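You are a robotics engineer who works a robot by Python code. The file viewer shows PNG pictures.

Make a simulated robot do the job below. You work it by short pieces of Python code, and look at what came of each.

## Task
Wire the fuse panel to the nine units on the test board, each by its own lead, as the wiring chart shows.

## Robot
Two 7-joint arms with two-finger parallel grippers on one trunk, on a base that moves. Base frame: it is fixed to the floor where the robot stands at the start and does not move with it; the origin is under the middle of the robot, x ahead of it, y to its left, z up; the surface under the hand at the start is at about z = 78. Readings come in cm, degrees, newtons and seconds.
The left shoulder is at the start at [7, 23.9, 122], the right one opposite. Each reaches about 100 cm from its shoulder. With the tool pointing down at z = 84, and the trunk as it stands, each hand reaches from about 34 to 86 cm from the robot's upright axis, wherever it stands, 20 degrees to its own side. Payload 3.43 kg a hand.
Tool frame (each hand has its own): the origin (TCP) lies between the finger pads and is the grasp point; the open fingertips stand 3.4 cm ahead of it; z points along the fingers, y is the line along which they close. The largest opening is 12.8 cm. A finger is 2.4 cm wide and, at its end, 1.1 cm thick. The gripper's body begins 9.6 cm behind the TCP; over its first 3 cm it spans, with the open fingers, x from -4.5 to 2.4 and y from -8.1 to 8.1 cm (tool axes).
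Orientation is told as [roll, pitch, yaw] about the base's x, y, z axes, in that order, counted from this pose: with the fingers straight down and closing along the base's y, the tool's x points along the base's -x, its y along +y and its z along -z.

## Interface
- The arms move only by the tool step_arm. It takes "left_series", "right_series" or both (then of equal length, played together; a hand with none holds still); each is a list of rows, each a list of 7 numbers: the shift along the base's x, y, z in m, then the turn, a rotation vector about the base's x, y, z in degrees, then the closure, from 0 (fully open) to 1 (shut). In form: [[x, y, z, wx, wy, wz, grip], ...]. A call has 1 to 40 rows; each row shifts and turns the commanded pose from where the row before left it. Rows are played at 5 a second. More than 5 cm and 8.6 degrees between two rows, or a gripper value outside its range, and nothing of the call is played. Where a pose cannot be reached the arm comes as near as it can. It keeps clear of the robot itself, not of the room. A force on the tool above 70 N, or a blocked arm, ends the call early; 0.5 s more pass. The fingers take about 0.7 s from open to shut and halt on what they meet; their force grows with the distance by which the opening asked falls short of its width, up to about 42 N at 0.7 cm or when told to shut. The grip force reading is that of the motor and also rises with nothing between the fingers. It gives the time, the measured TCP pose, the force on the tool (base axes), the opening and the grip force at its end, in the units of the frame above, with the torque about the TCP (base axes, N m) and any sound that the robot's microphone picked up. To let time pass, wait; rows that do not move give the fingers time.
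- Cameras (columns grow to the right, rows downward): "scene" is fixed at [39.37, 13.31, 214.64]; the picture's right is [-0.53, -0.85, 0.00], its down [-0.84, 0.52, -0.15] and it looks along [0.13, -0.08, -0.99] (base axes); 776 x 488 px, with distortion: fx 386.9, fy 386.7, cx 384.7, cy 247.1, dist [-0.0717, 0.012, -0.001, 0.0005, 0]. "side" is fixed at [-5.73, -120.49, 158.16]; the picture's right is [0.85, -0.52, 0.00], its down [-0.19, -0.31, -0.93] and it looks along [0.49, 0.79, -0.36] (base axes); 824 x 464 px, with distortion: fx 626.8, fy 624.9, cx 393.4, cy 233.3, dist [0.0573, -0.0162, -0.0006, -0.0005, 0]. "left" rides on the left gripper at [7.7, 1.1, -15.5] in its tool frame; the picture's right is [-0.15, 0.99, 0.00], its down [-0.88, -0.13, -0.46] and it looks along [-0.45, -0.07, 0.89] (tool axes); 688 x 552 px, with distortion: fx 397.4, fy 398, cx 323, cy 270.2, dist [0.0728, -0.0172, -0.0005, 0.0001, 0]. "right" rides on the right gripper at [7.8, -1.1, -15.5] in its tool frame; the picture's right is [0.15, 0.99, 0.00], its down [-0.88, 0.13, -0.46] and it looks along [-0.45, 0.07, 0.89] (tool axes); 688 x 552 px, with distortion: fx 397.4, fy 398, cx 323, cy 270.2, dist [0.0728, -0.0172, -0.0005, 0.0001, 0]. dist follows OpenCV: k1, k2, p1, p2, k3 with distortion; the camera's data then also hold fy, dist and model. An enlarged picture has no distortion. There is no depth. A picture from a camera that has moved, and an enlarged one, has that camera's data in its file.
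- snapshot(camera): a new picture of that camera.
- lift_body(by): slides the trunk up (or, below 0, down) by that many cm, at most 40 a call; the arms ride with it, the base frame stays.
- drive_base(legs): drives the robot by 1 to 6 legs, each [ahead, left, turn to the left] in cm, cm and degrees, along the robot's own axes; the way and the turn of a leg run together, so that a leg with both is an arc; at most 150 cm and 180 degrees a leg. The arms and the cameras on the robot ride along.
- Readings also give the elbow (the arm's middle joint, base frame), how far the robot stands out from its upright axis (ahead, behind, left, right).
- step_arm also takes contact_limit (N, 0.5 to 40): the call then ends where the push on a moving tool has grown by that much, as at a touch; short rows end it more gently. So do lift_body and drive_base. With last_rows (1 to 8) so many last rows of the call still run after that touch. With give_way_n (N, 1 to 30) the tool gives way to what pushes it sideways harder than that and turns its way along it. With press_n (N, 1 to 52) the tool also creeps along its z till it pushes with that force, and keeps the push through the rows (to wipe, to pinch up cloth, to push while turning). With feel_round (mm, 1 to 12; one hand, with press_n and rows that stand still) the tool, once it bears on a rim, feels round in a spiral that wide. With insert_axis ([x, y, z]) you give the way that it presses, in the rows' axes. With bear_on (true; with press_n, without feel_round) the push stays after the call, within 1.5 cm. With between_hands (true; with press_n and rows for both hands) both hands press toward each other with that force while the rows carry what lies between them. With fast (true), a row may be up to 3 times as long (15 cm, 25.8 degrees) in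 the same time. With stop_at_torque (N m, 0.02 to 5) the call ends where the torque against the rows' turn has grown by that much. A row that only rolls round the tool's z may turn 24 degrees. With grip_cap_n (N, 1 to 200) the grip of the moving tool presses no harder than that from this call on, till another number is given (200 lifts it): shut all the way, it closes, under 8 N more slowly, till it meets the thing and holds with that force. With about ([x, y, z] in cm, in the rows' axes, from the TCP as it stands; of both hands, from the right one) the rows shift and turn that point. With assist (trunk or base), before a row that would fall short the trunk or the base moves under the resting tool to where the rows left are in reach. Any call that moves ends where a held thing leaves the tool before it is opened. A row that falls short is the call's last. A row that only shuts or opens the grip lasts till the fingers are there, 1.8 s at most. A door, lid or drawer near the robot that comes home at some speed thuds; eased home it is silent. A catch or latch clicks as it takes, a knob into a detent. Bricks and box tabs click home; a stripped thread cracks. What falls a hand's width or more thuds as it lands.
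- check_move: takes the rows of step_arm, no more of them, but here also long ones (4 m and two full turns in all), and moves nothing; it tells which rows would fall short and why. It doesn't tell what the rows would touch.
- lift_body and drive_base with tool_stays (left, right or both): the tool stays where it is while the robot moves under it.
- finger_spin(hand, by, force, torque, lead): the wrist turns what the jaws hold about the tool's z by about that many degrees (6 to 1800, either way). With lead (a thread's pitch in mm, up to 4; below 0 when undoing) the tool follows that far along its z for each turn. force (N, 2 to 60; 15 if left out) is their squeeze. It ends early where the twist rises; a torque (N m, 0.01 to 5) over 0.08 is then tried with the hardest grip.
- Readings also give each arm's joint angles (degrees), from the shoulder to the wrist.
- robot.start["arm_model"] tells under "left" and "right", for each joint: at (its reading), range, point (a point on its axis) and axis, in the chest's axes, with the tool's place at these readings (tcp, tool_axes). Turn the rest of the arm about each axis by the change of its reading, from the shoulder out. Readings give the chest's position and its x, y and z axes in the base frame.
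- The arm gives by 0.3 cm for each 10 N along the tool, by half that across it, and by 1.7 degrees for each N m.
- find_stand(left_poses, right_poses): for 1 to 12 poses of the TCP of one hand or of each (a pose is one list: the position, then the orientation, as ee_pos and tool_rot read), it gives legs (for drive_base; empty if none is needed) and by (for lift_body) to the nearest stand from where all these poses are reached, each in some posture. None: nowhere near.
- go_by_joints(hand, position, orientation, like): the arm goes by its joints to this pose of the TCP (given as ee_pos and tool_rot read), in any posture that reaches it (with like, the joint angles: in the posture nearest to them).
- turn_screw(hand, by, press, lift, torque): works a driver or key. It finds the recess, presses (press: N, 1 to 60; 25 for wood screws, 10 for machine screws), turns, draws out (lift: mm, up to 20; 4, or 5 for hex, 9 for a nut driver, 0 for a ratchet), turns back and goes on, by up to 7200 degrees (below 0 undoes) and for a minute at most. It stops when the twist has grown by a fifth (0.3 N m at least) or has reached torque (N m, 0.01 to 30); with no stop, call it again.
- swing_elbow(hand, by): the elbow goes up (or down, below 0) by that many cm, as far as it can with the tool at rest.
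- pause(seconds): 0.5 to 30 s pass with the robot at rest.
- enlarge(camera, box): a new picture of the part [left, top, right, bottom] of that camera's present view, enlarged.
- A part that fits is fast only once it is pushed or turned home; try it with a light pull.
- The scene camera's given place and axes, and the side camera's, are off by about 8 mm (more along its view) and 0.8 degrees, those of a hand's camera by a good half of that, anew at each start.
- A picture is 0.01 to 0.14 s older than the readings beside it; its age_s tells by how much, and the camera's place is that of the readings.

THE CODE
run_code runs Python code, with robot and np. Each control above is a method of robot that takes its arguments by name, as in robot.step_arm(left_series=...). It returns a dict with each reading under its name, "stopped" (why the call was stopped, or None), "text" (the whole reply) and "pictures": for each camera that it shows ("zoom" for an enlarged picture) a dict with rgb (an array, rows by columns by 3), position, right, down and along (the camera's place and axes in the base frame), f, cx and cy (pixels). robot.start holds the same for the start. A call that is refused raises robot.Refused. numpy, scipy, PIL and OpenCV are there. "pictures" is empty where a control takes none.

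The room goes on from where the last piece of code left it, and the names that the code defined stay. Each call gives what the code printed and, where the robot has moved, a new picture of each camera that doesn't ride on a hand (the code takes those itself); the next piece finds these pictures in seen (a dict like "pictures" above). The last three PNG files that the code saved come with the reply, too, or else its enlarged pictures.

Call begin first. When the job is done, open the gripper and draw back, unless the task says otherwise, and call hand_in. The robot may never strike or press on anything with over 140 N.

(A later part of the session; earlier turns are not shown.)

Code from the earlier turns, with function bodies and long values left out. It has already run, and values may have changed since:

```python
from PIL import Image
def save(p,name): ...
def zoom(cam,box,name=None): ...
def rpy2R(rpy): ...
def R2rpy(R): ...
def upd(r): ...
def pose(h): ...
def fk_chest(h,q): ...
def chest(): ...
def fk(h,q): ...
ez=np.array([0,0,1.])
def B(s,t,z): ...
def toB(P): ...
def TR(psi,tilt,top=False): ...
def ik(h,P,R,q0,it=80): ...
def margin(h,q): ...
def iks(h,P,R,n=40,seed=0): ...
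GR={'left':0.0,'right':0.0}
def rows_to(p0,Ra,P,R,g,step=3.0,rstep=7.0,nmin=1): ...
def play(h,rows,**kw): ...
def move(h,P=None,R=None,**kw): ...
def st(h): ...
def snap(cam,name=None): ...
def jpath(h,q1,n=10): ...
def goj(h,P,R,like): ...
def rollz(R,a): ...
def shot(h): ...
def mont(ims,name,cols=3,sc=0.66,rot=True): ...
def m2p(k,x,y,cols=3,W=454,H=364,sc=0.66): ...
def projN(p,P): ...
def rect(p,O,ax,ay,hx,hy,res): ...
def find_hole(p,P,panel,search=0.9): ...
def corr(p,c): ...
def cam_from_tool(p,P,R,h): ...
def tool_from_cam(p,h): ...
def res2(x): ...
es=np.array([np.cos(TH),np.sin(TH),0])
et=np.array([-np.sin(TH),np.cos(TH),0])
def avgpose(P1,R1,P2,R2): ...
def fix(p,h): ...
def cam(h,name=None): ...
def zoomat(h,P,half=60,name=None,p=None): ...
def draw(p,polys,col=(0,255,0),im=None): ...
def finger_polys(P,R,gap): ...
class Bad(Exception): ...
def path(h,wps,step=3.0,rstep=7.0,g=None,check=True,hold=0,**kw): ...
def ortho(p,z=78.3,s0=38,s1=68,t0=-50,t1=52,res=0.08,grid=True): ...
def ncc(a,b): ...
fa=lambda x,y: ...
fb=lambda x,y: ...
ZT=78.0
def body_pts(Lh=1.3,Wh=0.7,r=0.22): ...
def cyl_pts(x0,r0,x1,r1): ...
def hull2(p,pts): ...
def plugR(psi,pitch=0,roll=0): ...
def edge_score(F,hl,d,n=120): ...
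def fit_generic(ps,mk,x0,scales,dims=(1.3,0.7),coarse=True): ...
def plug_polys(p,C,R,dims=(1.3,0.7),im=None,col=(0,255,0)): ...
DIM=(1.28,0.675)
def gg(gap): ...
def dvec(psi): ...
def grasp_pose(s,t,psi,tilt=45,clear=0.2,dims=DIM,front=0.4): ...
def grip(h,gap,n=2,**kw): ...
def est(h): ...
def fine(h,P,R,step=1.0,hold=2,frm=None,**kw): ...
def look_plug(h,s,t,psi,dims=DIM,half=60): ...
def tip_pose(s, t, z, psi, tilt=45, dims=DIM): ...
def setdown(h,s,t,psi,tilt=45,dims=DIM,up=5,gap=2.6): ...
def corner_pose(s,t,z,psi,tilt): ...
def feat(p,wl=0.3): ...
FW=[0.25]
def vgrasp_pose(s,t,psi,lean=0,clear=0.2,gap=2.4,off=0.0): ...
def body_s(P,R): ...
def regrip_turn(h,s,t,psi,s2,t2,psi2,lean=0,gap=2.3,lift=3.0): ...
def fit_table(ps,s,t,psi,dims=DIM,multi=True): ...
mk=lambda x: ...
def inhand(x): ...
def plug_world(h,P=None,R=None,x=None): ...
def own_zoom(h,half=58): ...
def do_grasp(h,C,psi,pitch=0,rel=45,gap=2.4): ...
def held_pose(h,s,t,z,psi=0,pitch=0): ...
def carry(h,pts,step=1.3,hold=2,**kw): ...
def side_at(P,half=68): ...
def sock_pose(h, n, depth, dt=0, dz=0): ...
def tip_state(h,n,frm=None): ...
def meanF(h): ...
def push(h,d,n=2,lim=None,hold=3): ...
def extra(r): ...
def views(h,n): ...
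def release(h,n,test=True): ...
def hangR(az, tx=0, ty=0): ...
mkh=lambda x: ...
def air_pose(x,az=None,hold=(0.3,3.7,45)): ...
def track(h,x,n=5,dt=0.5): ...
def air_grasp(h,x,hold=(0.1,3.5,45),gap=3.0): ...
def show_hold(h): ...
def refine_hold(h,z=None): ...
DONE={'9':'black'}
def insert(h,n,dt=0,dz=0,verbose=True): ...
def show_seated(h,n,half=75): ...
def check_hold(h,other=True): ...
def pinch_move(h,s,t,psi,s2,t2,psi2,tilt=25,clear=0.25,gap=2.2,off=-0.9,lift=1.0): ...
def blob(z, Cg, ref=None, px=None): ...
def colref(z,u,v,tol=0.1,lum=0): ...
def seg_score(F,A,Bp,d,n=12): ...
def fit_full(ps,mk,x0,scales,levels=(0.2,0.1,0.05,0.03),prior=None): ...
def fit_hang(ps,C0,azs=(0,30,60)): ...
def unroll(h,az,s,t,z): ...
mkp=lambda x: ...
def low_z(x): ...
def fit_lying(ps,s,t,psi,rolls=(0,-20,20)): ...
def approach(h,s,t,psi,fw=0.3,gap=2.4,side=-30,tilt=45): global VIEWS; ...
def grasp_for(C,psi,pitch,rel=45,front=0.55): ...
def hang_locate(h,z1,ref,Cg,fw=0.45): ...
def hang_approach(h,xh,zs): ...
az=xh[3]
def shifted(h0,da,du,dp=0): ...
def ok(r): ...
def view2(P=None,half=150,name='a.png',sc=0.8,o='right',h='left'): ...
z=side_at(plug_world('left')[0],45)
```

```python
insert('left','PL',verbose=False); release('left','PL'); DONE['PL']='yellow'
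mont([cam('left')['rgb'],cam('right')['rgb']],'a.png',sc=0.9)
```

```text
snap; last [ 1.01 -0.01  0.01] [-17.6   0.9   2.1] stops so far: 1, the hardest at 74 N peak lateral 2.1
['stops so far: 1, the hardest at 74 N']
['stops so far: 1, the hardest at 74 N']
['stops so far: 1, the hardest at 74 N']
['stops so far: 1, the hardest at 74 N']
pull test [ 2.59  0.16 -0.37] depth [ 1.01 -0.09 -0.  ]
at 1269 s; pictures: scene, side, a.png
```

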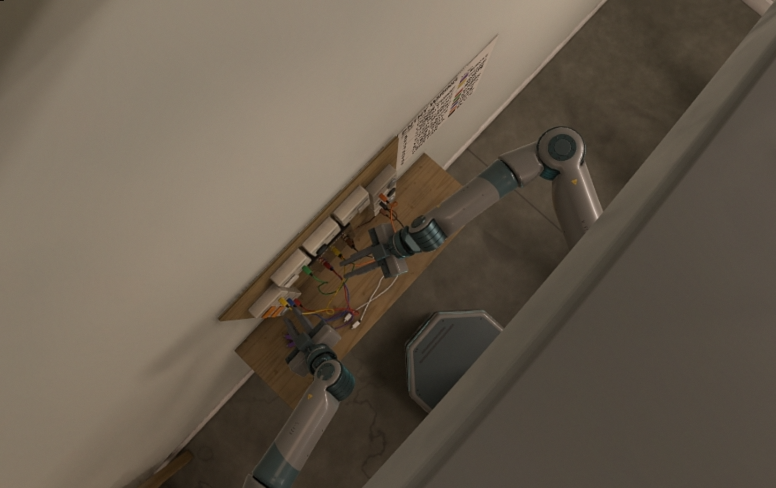

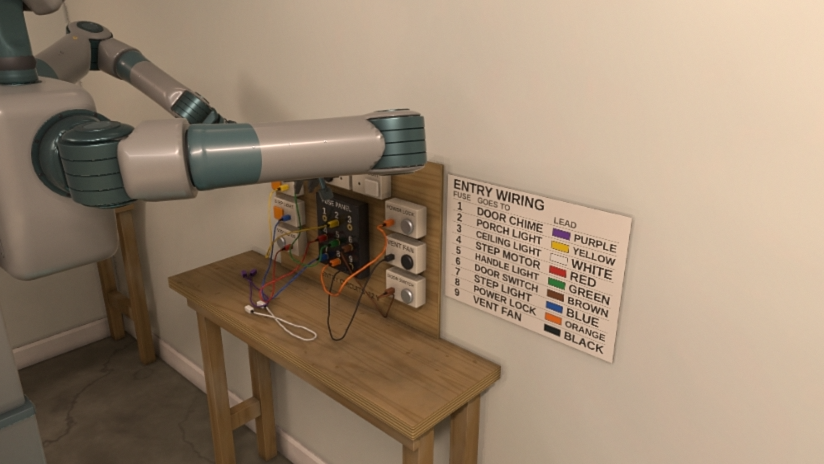

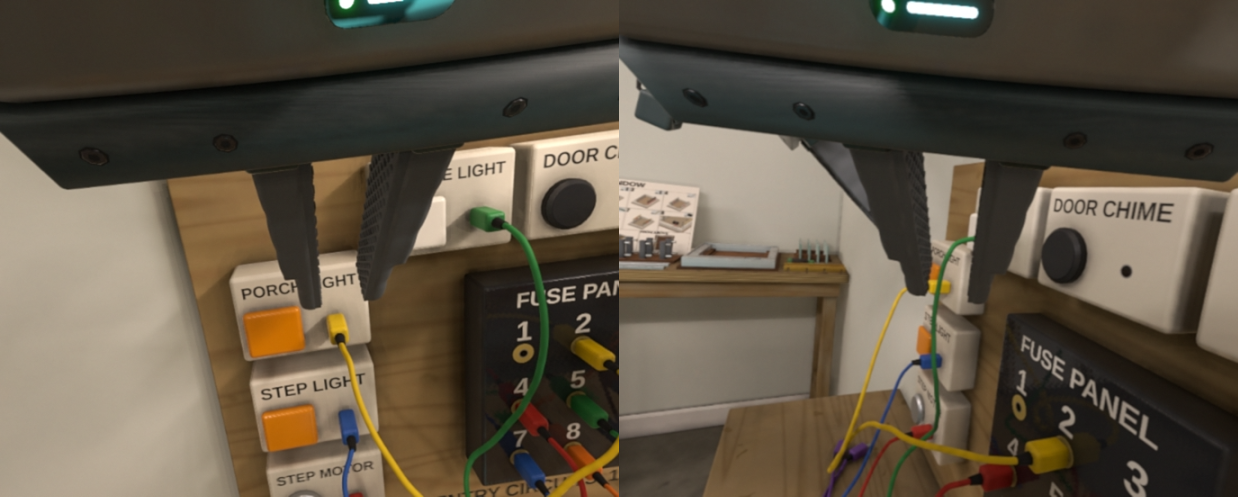

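```python
ok(path('right',[(B(48,-6,116),TR(50,40)),(B(42,-2,103),TR(45,20))],step=2,hold=2))
ok(path('left',[(B(50,28,116),TR(0,35)),(B(50,34,104),TR(-10,15))],step=2,hold=3))
pl=cam('left'); pr=cam('right')
o1=ortho(pl,78.3,38,66,-12,44,0.045); o2=ortho(pr,78.3,38,66,-12,44,0.045)
Image.fromarray(np.vstack([o1,o2])).save('a.png')
mont([pl['rgb'],pr['rgb']],'b.png',sc=1.0)
```

```text
at 1276 s; pictures: scene, side, a.png, b.png
```

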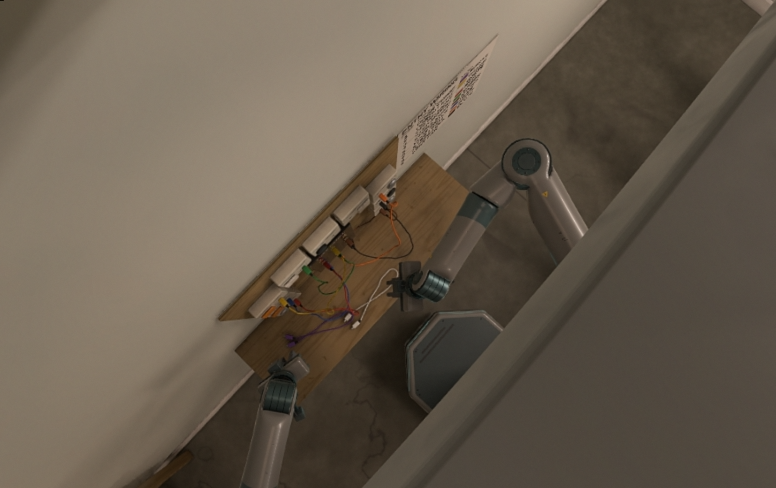

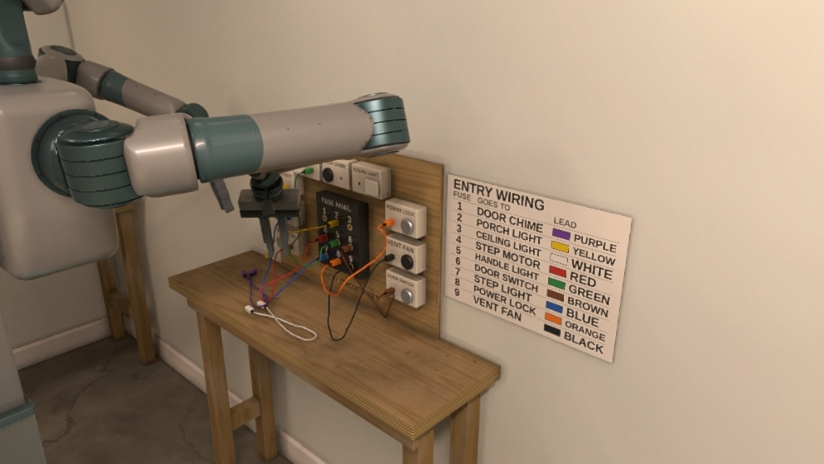

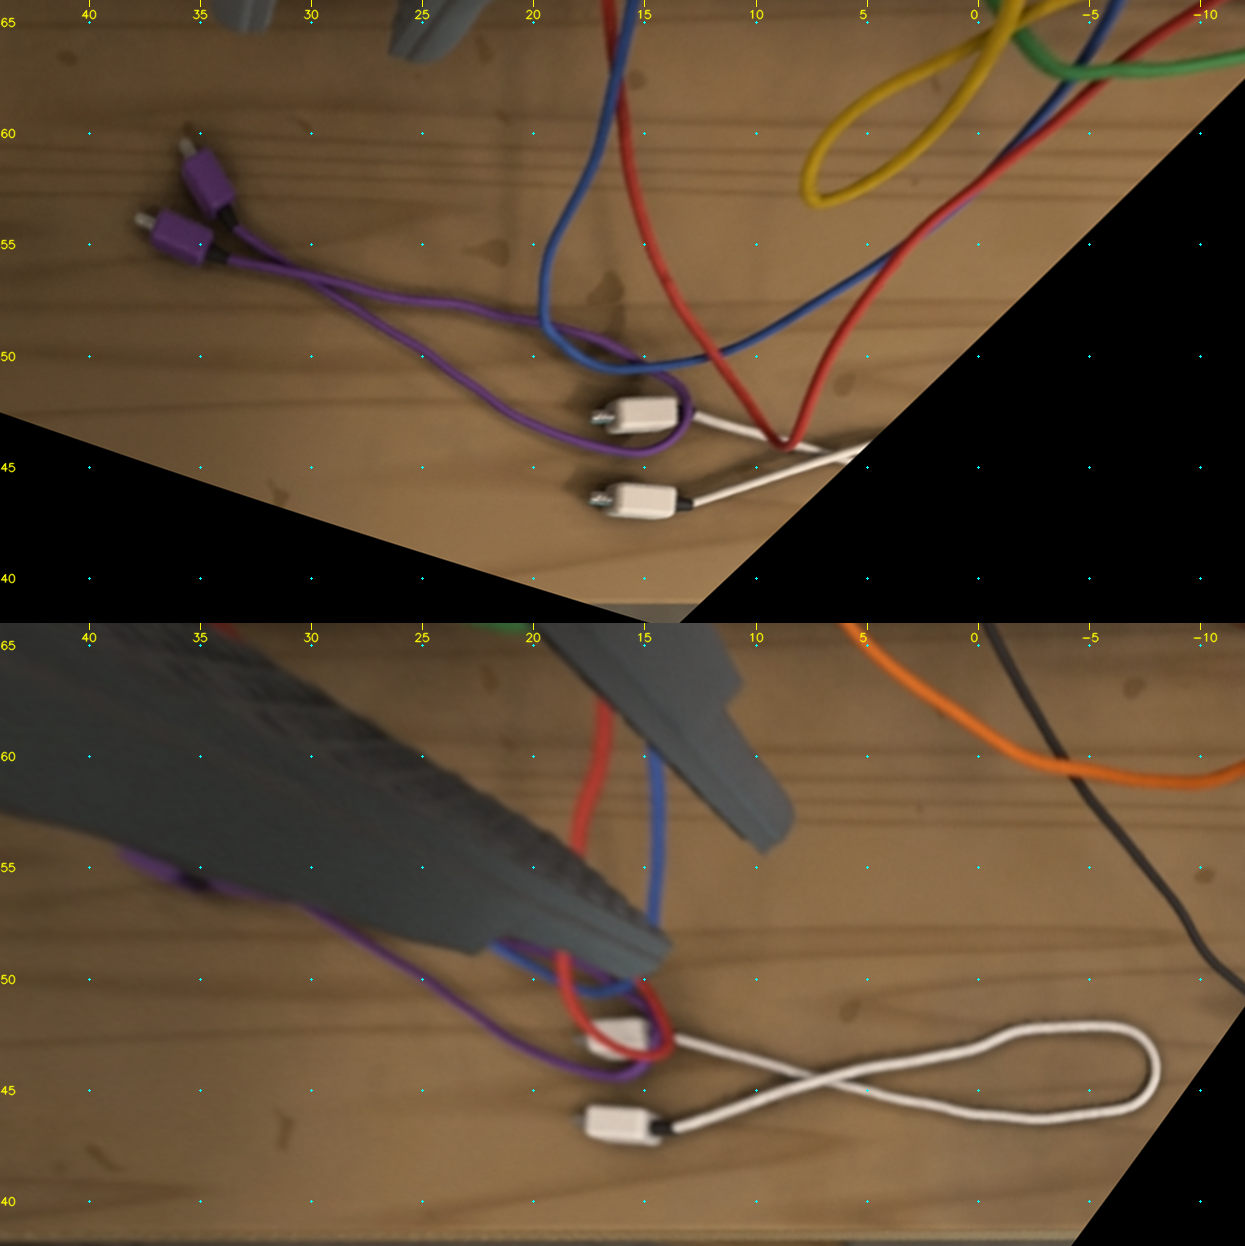

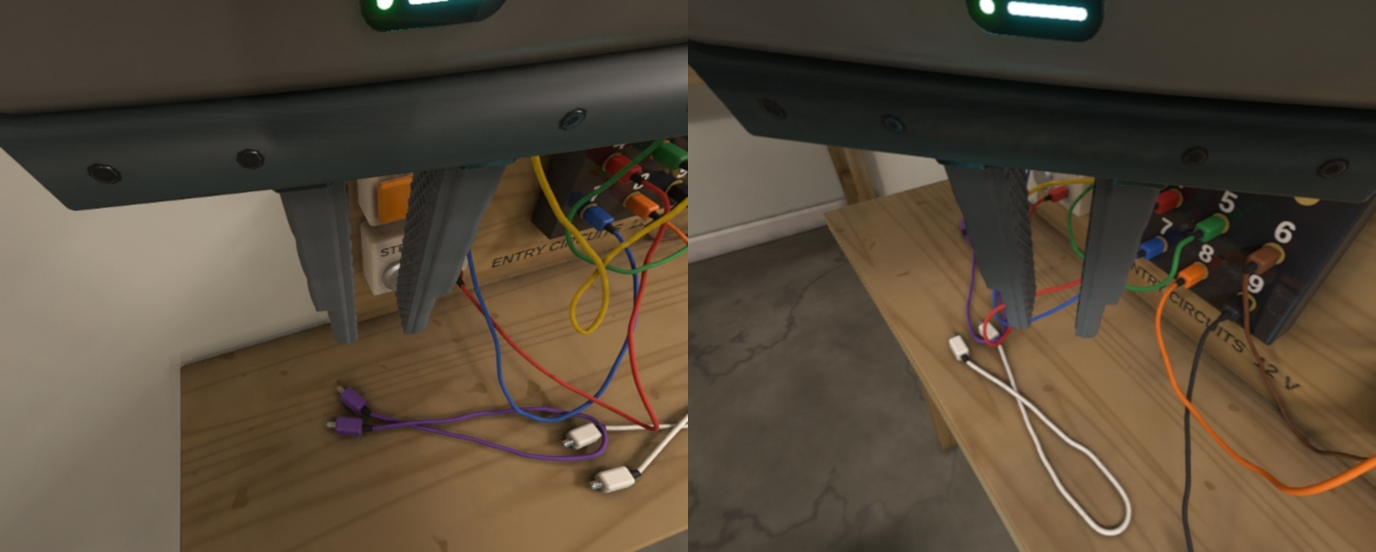

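```python
FW[0]=0.3
ok(move('left',B(54,37,90),TR(-10,10),g=gg(6),step=2,hold=3)); za=zoomat('left',B(56.5,34.5,78.7),70); pa=cam('left')
ok(move('left',B(54,35,88),TR(40,15),step=2,hold=3)); zb=zoomat('left',B(56.5,34.5,78.7),70)
x1=fit_lying([za,zb],55.1,35.9,68); x2=fit_lying([za,zb],57.7,34.7,30); print(x1,x2)
ims=[]
for z in (za,zb):
    q=dict(z); q['rgb']=plug_polys(z,*mkp(x1),DIM); ims.append(plug_polys(q,*mkp(x2),DIM))
mont(ims+[zoomat('left',B(53.5,30.5,78.3),60)['rgb']],'a.png',sc=0.7)
```

```text
flat [55.13 35.84 65.83] 0.79 free [55.07 35.84 78.85 63.87 -4.47  2.96] 0.85 low 78.07
flat [57.57 34.64 31.32] 0.84 free [57.49 34.64 78.8  30.24 -1.03  2.86] 0.8 low 78.08
[55.07 35.84 78.85 63.87 -4.47  2.96] [57.49 34.64 78.8  30.24 -1.03  2.86]
at 1281 s; pictures: scene, side, a.png
```

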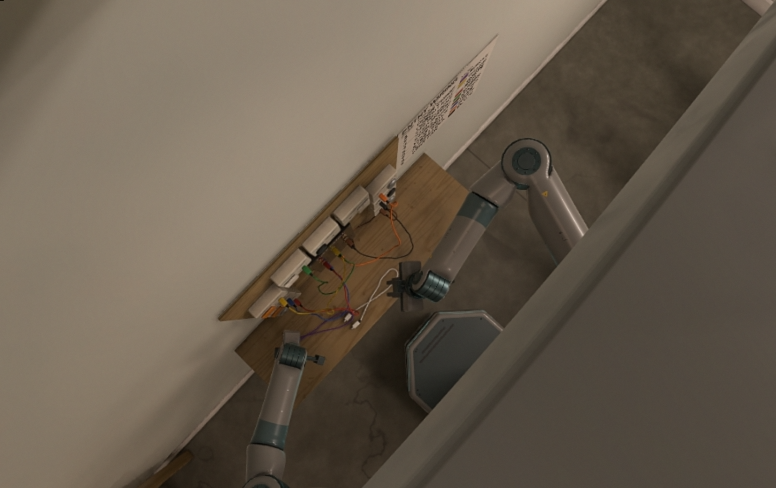

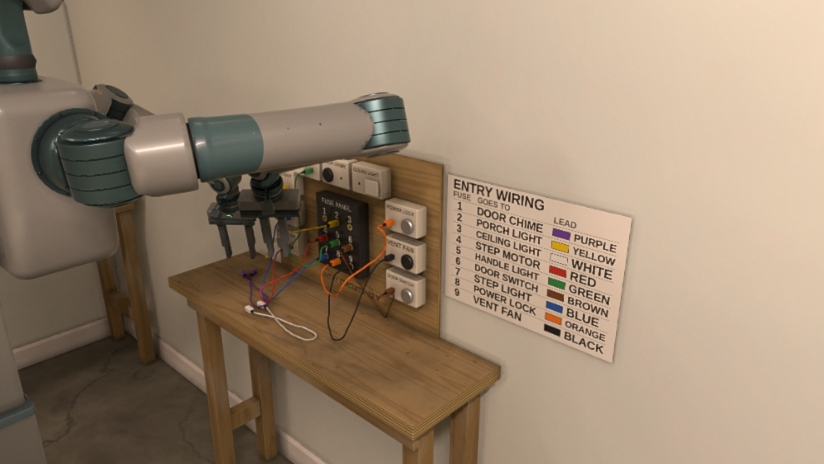

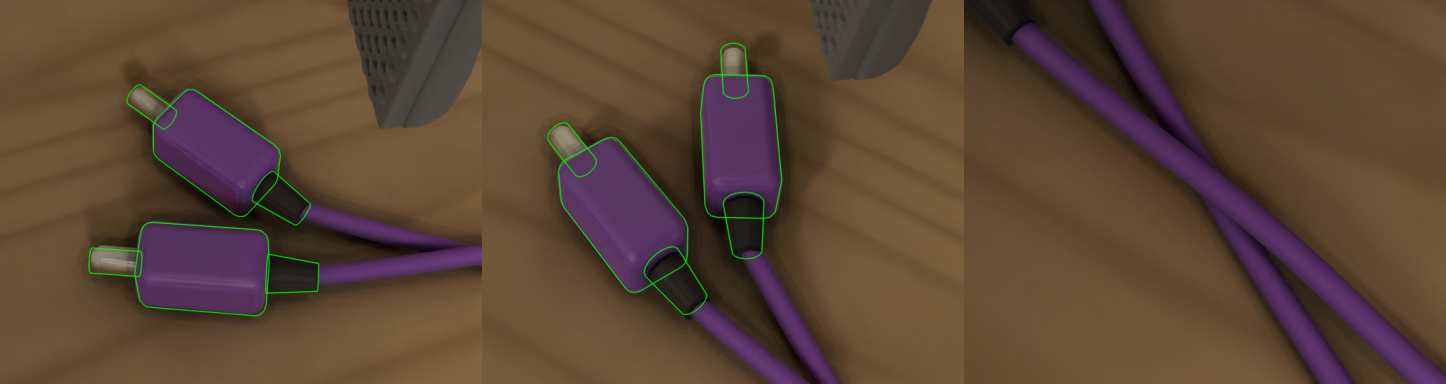

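```python
d=dvec(64); c=toB(B(55.07,35.84,0)+0.5*d); P,R=corner_pose(c[0],c[1],ZT+0.25,64,4); print(body_s(P,R))
move('left',P+3*ez,R,g=gg(1.9),hold=4,step=1.5)
z=zoomat('left',B(55.5,35.8,78.7),80)
x1=fit_lying([za,zb,z],55.1,35.84,64)
q=dict(z); q['rgb']=plug_polys(z,*mkp(x1),DIM); mont([plug_polys(q,*mkp(x2),DIM),cam('left')['rgb']],'a.png',sc=0.8); st('left')
```

```text
(array([64.66, 37.03, 91.62]), np.float64(91.13462488488477))
flat [55.13 35.84 65.73] 0.73 free [55.1  35.84 78.78 65.83  0.87  3.62] 0.76 low 78.06
left B [55.87 37.38 84.65] rpy [0.0, -4.1, 78.2] F [ 0.24 -0.68  0.3 ] gap 1.88 0.1 q [79.6, 41.9, -114.7, 78.8, 83.1, -58.4, 105.0] elb [ 30.56  50.65 126.56]
at 1282 s; pictures: scene, side, a.png
```

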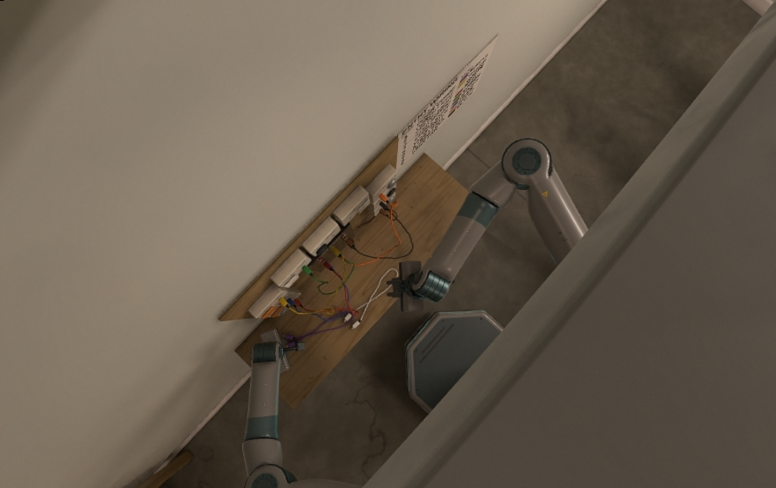

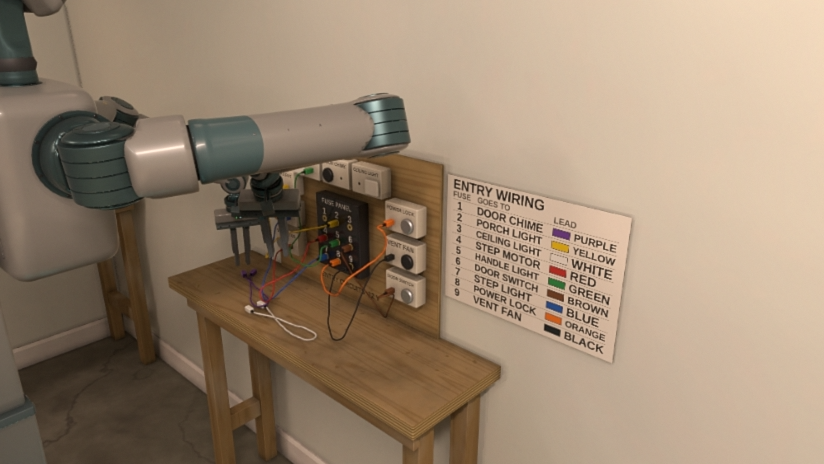

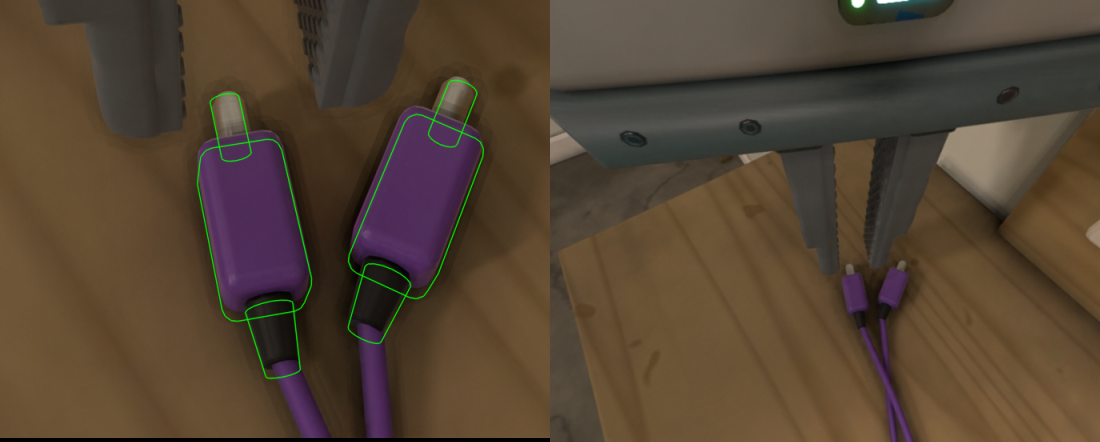

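```python
pinch_move('left',55.1,35.84,65,48.5,40.0,62,tilt=4,gap=1.9,off=0.5,lift=1.0)
move('left',B(50,38,92),TR(35,15),g=gg(5),step=2,hold=4)
pl=cam('left'); mont([pl['rgb'][::-1,::-1],ortho(pl,78.3,38,66,5,48,0.05)],'a.png',sc=0.9,rot=False)
```

```text
gap 1.3
at 1295 s; pictures: scene, side, a.png
```

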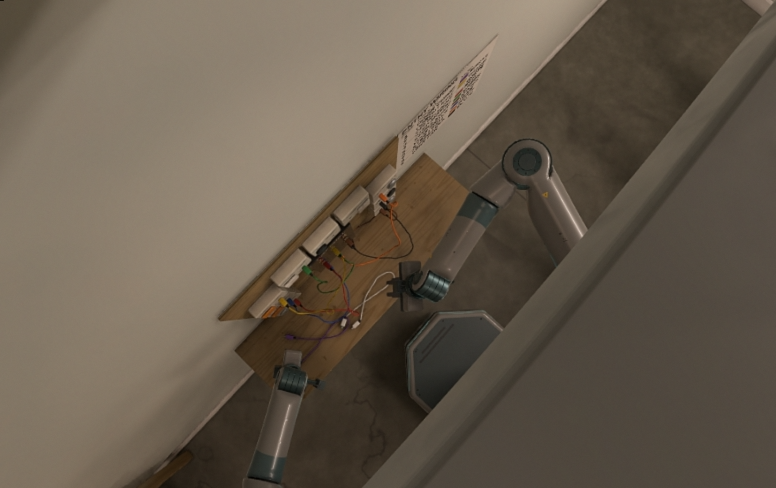

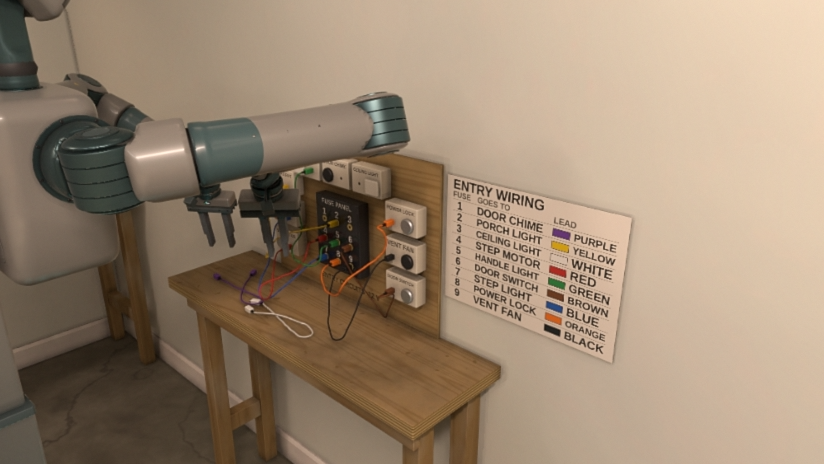

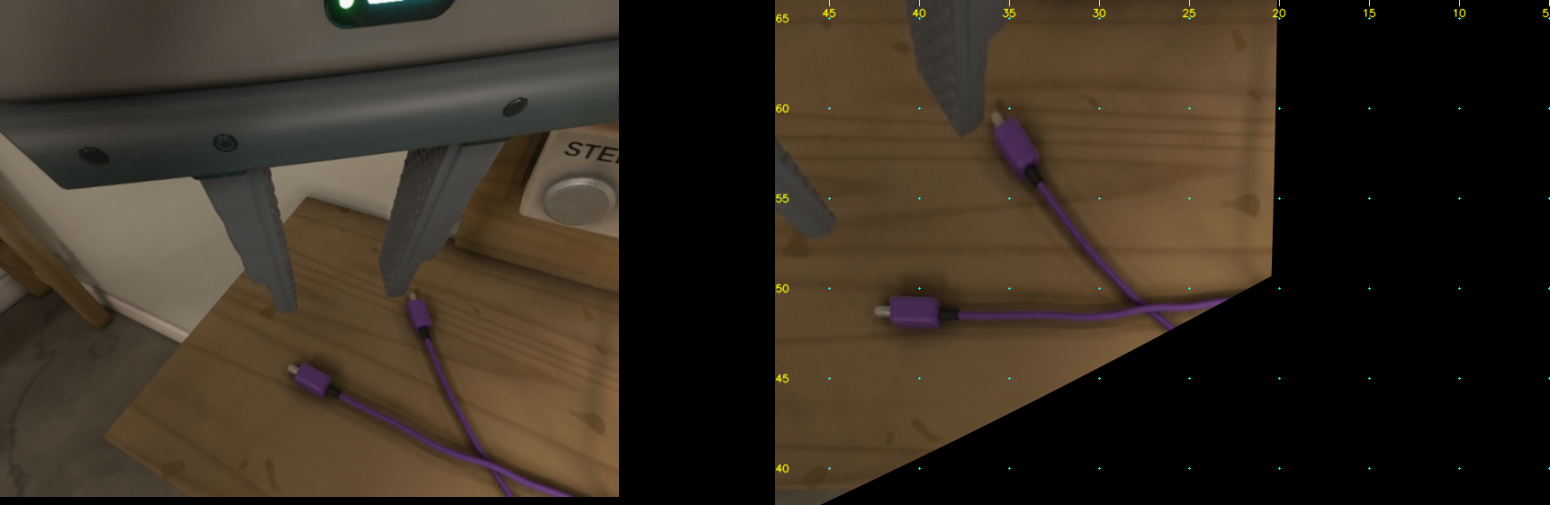

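```python
move('right',B(42,-6,100),TR(55,20),g=gg(9),step=2,hold=3)
move('left',B(48,32,104),TR(-15,8),g=gg(9),step=2,hold=4)
pl=cam('left'); pr=cam('right')
zl=zoomat('left',B(46,16,78.7),90); zr=zoomat('right',B(46,16,78.7),90)
mont([pl['rgb'],pr['rgb'],zl['rgb'],zr['rgb']],'a.png',cols=2,sc=0.9)
zs=side_at(B(52,16,90),110); Image.fromarray(np.asarray(zs['rgb'])).save('b.png')
```

```text
at 1299 s; pictures: scene, side, a.png, b.png
```

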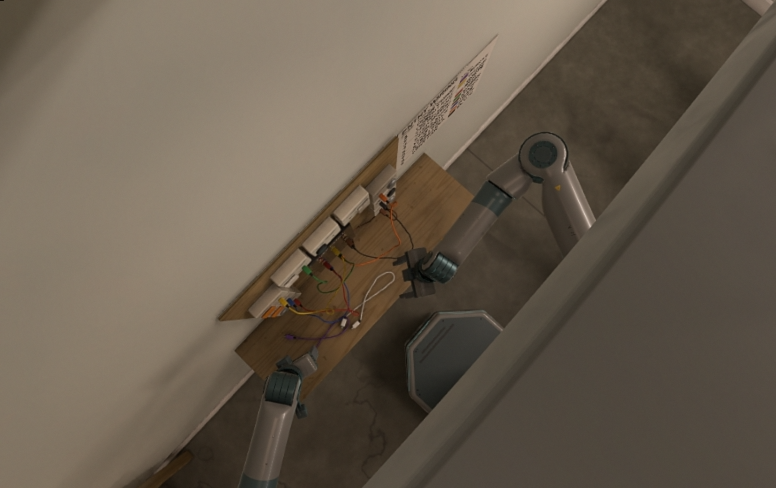

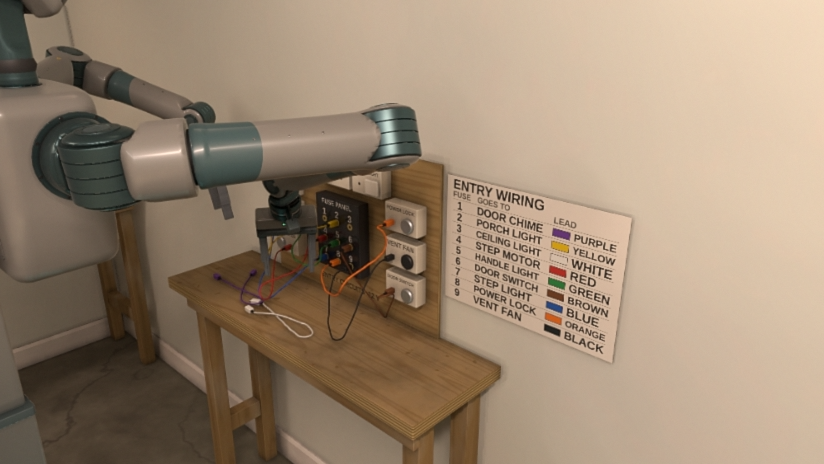

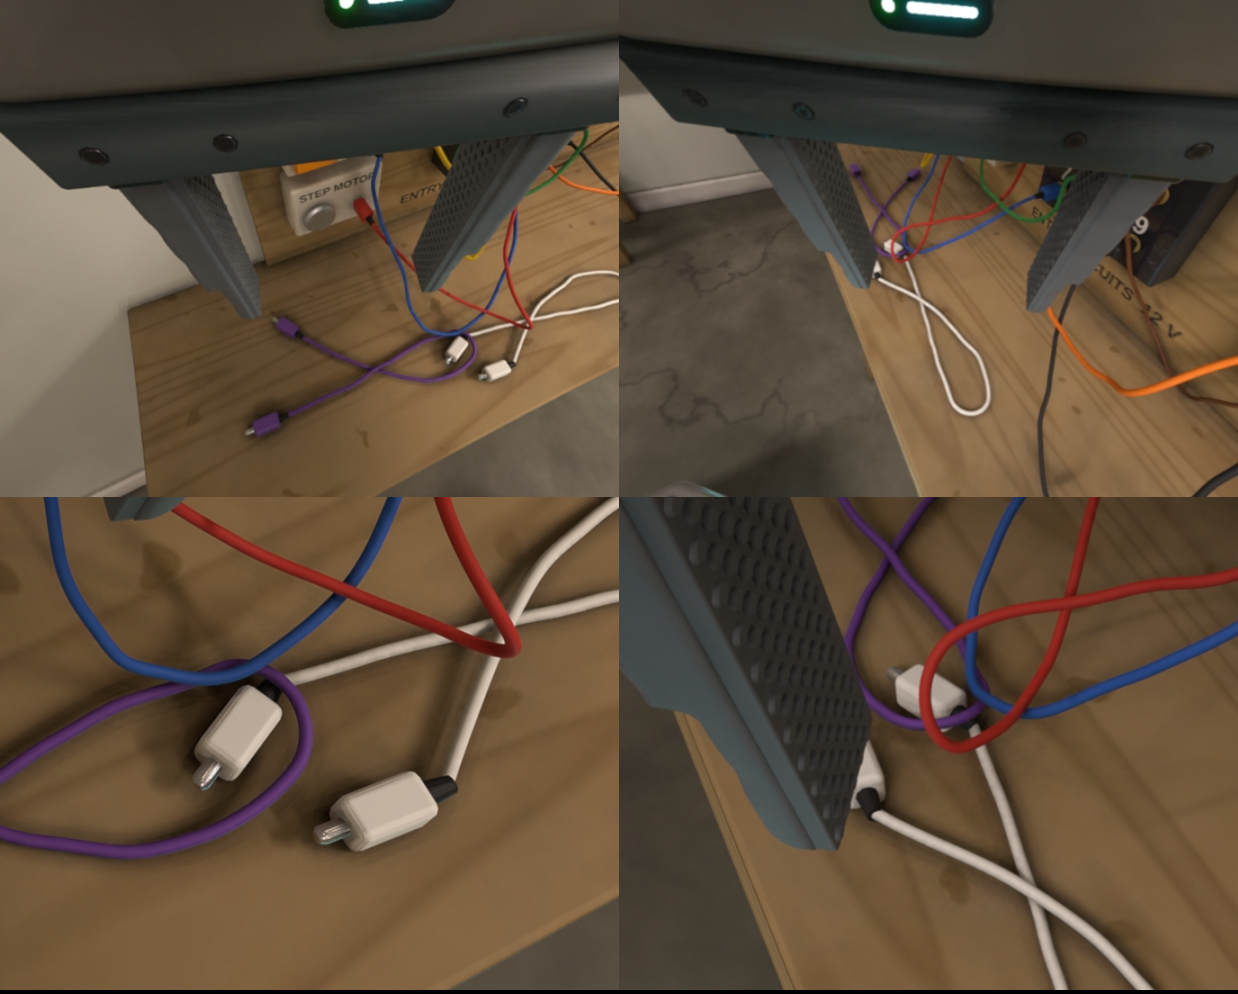

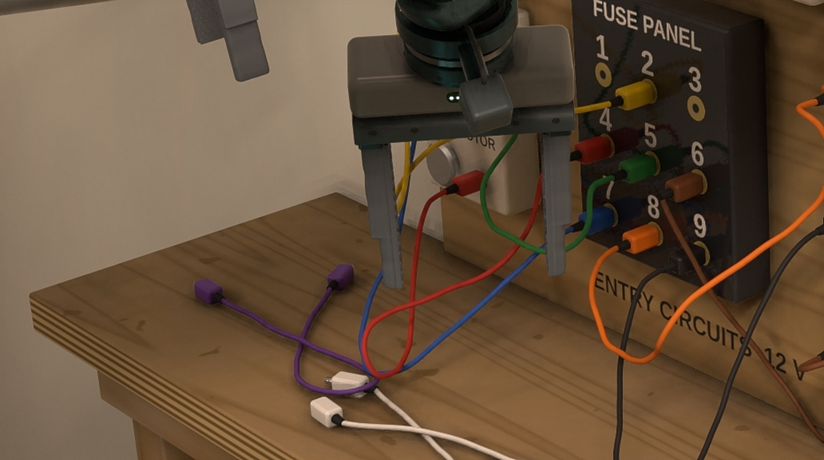

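```python
move('right',B(42,-10,104),TR(65,35),step=2)
move('left',B(47,38,95),TR(30,15),g=gg(5),step=2)
P,R=grasp_pose(48.7,40.2,86,38); print(body_s(P,R), robot.check_move(left_series=rows_to(*pose('left'),P,R,GR['left'],3,7))['text'])
x=approach('left',48.7,40.2,86,fw=0.3,tilt=38); print(x); st('left')
```

```text
(array([56.46, 35.12, 91.95]), np.float64(85.39772463862163)) every row is in reach
flat [48.46 40.14 88.02] 0.75 free [48.45 40.07 78.72 88.84  3.48  2.21] 0.77 low 77.97
[48.45 40.07 78.72 88.84  3.48  2.21]
left B [48.66 38.25 85.74] rpy [0.0, -38.1, 100.4] F [ 0.27 -0.17  0.3 ] gap 2.37 0.0 q [77.5, 35.6, -118.6, 93.8, 57.4, -89.9, 156.5] elb [ 32.84  47.25 124.36]
at 1306 s; pictures: scene, side, a.png
```

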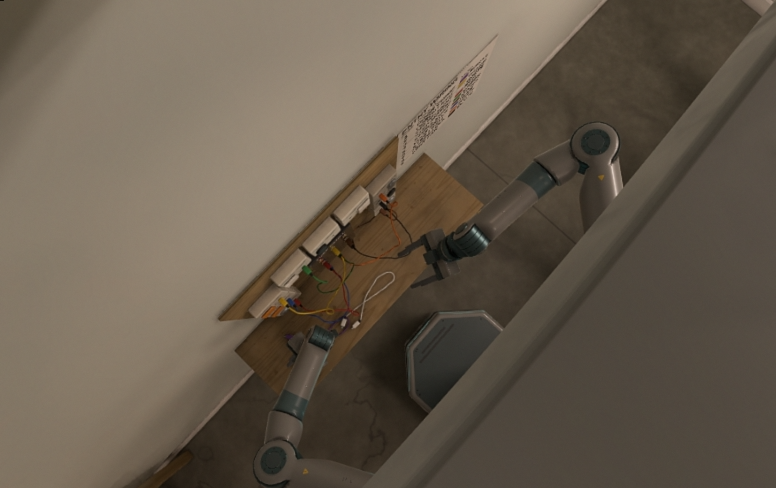

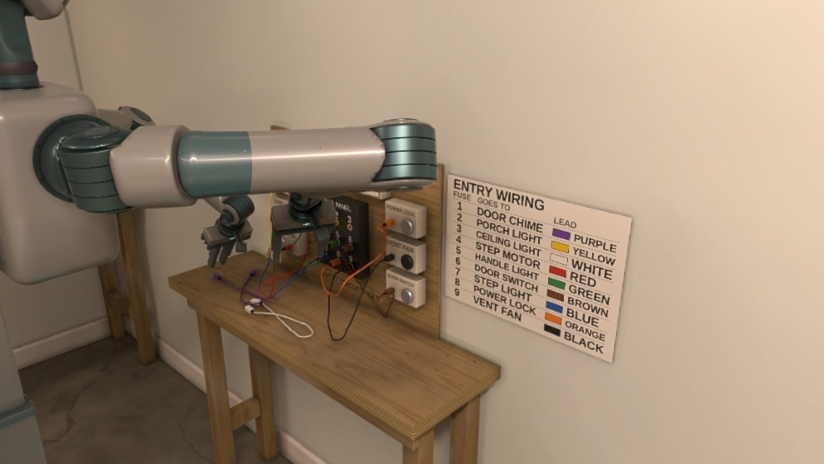

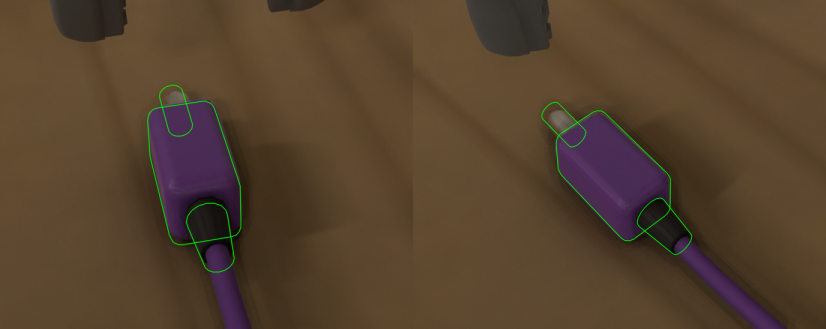

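```python
C=B(48.46,40.13,78.72)
for rel in (43,41,39,37):
    P,R=grasp_for(C,88,0,rel); c=robot.check_move(left_series=rows_to(*pose('left'),P,R,GR['left'],3,7))['text']; print(rel,c[:100])
    if 'every row' in c: break
do_grasp('left',C,88,0,rel=rel)
P,R=pose('left')
ok(path('left',[(P+3*ez-0.5*et,R),(B(46,35,92),TR(70,25)),(B(45,29,100),TR(45,15))],step=1.0,rstep=4,hold=3,contact_limit=5))
def vw(P=B(48,18,82),half=110,o='right',h='left',sc=0.8):
    mont([side_at(P,half)['rgb'],zoomat('scene',P,90)['rgb'],cam(h)['rgb'][::-1,::-1],zoomat(o,P,170)['rgb'][::-1,::-1]],'a.png',cols=2,sc=sc,rot=False)
vw()
```

```text
43 every row is in reach
grasp err [-0.03 -0.04 -0.1 ] gap 1.26 hold [-0.02  3.68 42.81]
at 1319 s; pictures: scene, side, a.png
```

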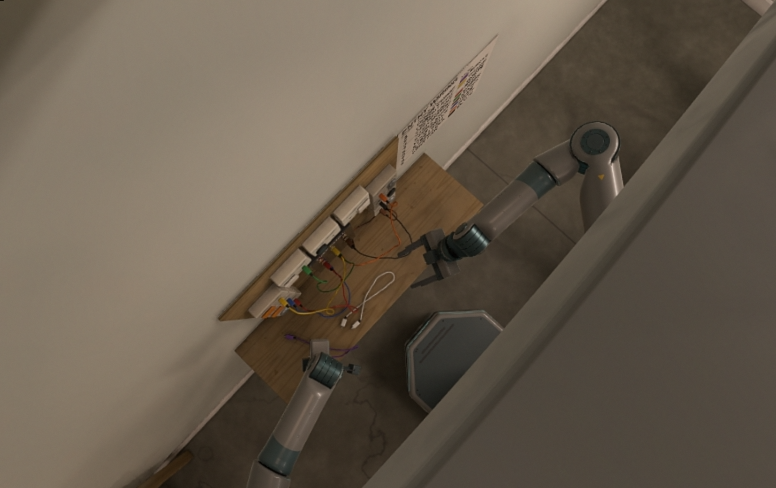

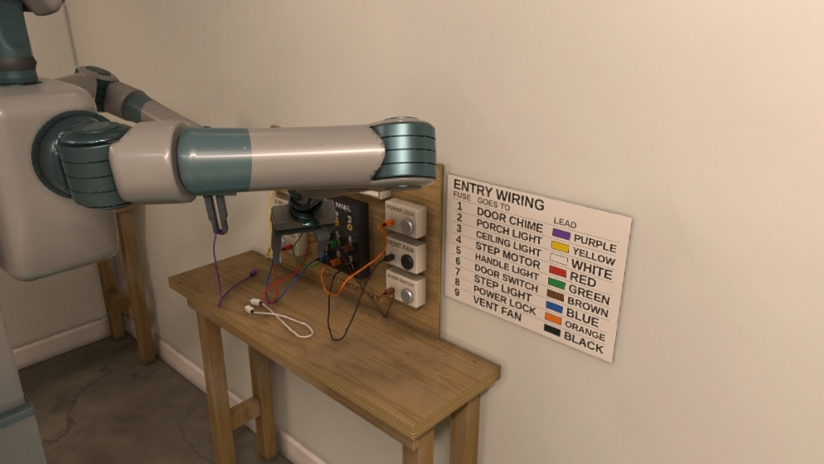

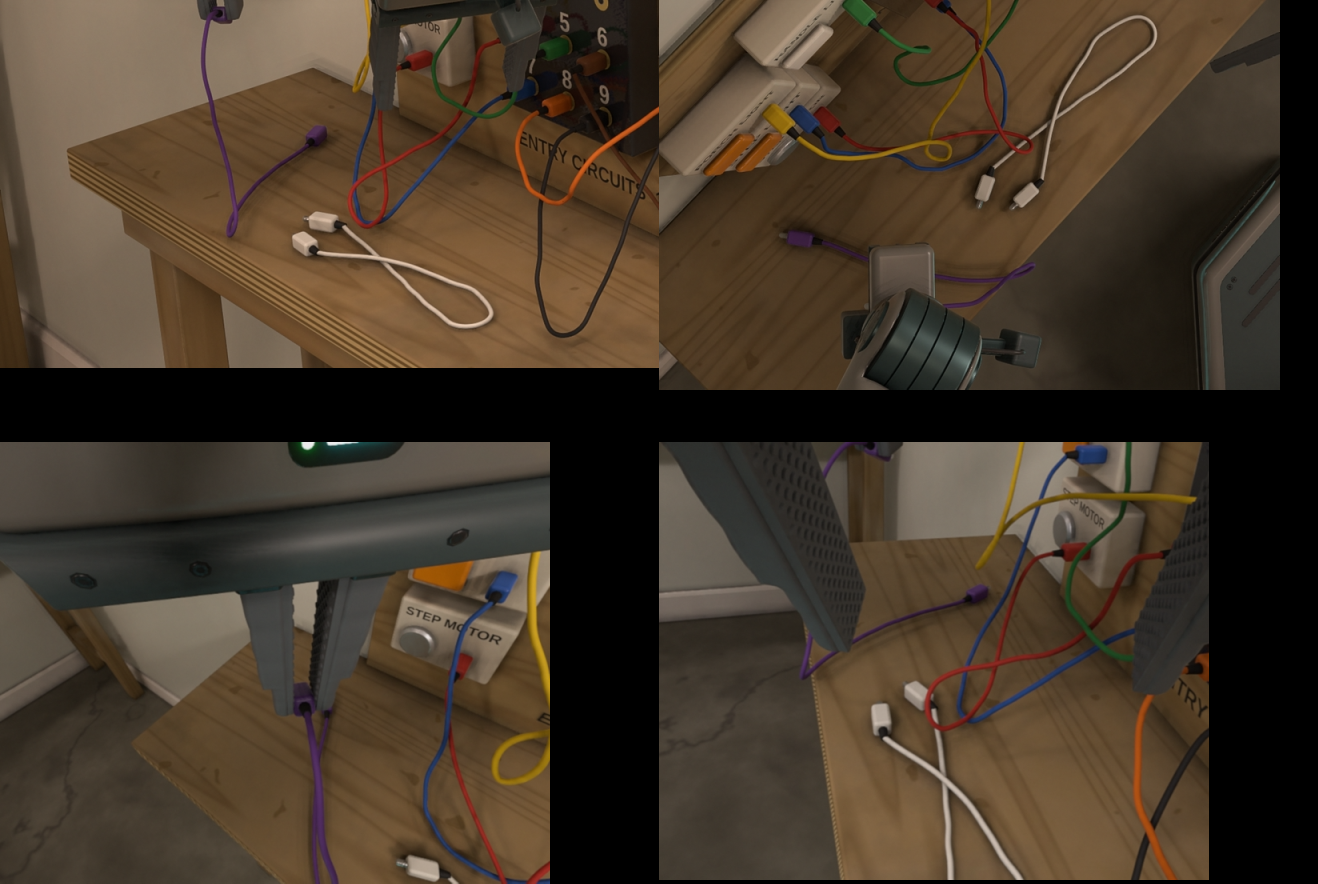

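```python
ok(path('left',[(B(47,36,104),TR(10,20)),(B(50,40,106),TR(-30,28))],step=1.2,rstep=5,hold=1,contact_limit=5))
move('right',B(41,4,98),TR(65,25),g=gg(5),step=2,hold=1)
x=approach('right',43.4,15.7,88,fw=0.6,side=-30,tilt=45); print(x); st('right')
Image.fromarray(np.asarray(cam('right')['rgb'])[::-1,::-1]).save('b.png')
```

```text
flat [43.44 15.68 84.85] 0.64 free [43.44 15.66 78.69 85.38  0.2   0.22] 0.63 low 78.01
[43.44 15.66 78.69 85.38  0.2   0.22]
right B [43.3  13.35 85.4 ] rpy [0.0, -45.0, 102.1] F [ 0.6  -0.88  1.3 ] gap 2.37 0.2 q [78.5, 12.3, -126.2, 93.5, 55.2, -8.5, 20.1] elb [ 39.39 -29.77 123.2 ]
at 1332 s; pictures: scene, side, a.png, b.png
```

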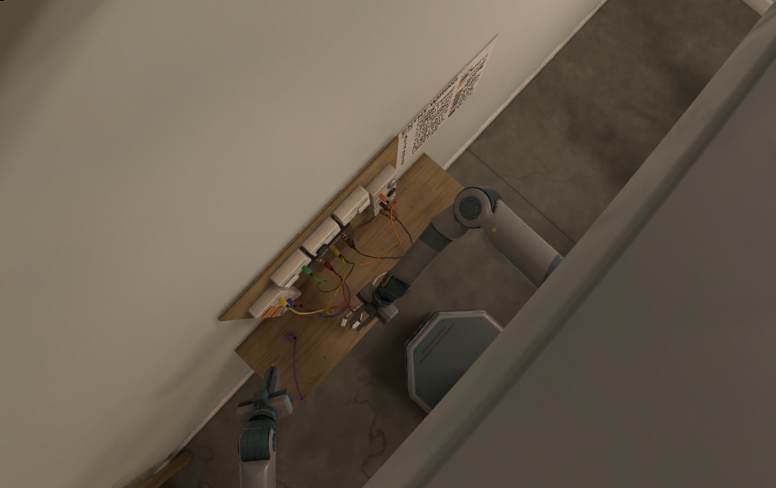

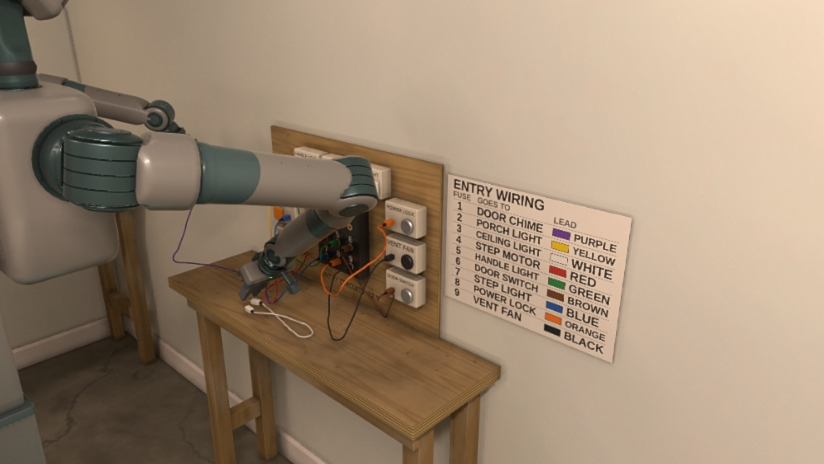

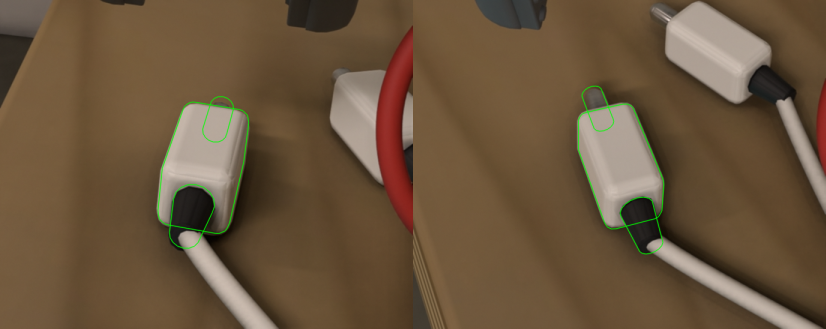

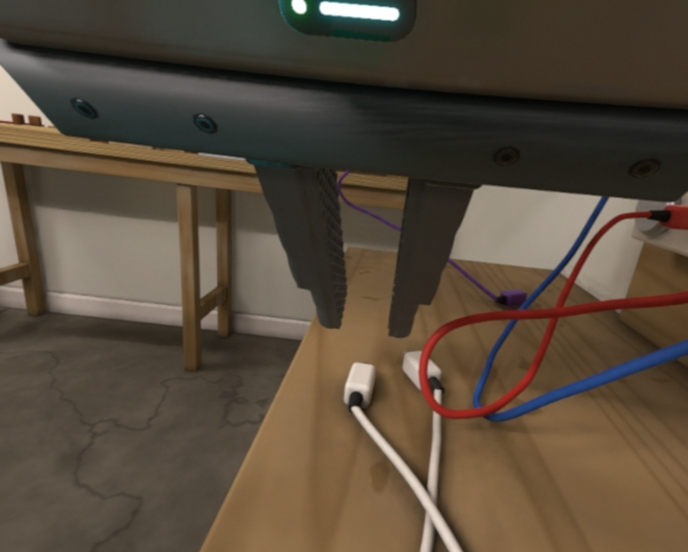

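```python
do_grasp('right',B(43.44,15.67,78.7),85.2,0,rel=45,gap=2.1)
P,R=pose('right')
ok(path('right',[(P+2*ez-1.0*es,R),(B(41,10,90),TR(85,35)),(B(41,4,100),TR(80,25))],step=1.0,rstep=4,hold=3,contact_limit=5))
vw(B(46,8,84),o='left',h='right')
```

```text
grasp err [-0.07  0.05 -0.02] gap 1.29 hold [ 0.17  3.69 44.93]
at 1346 s; pictures: scene, side, a.png
```

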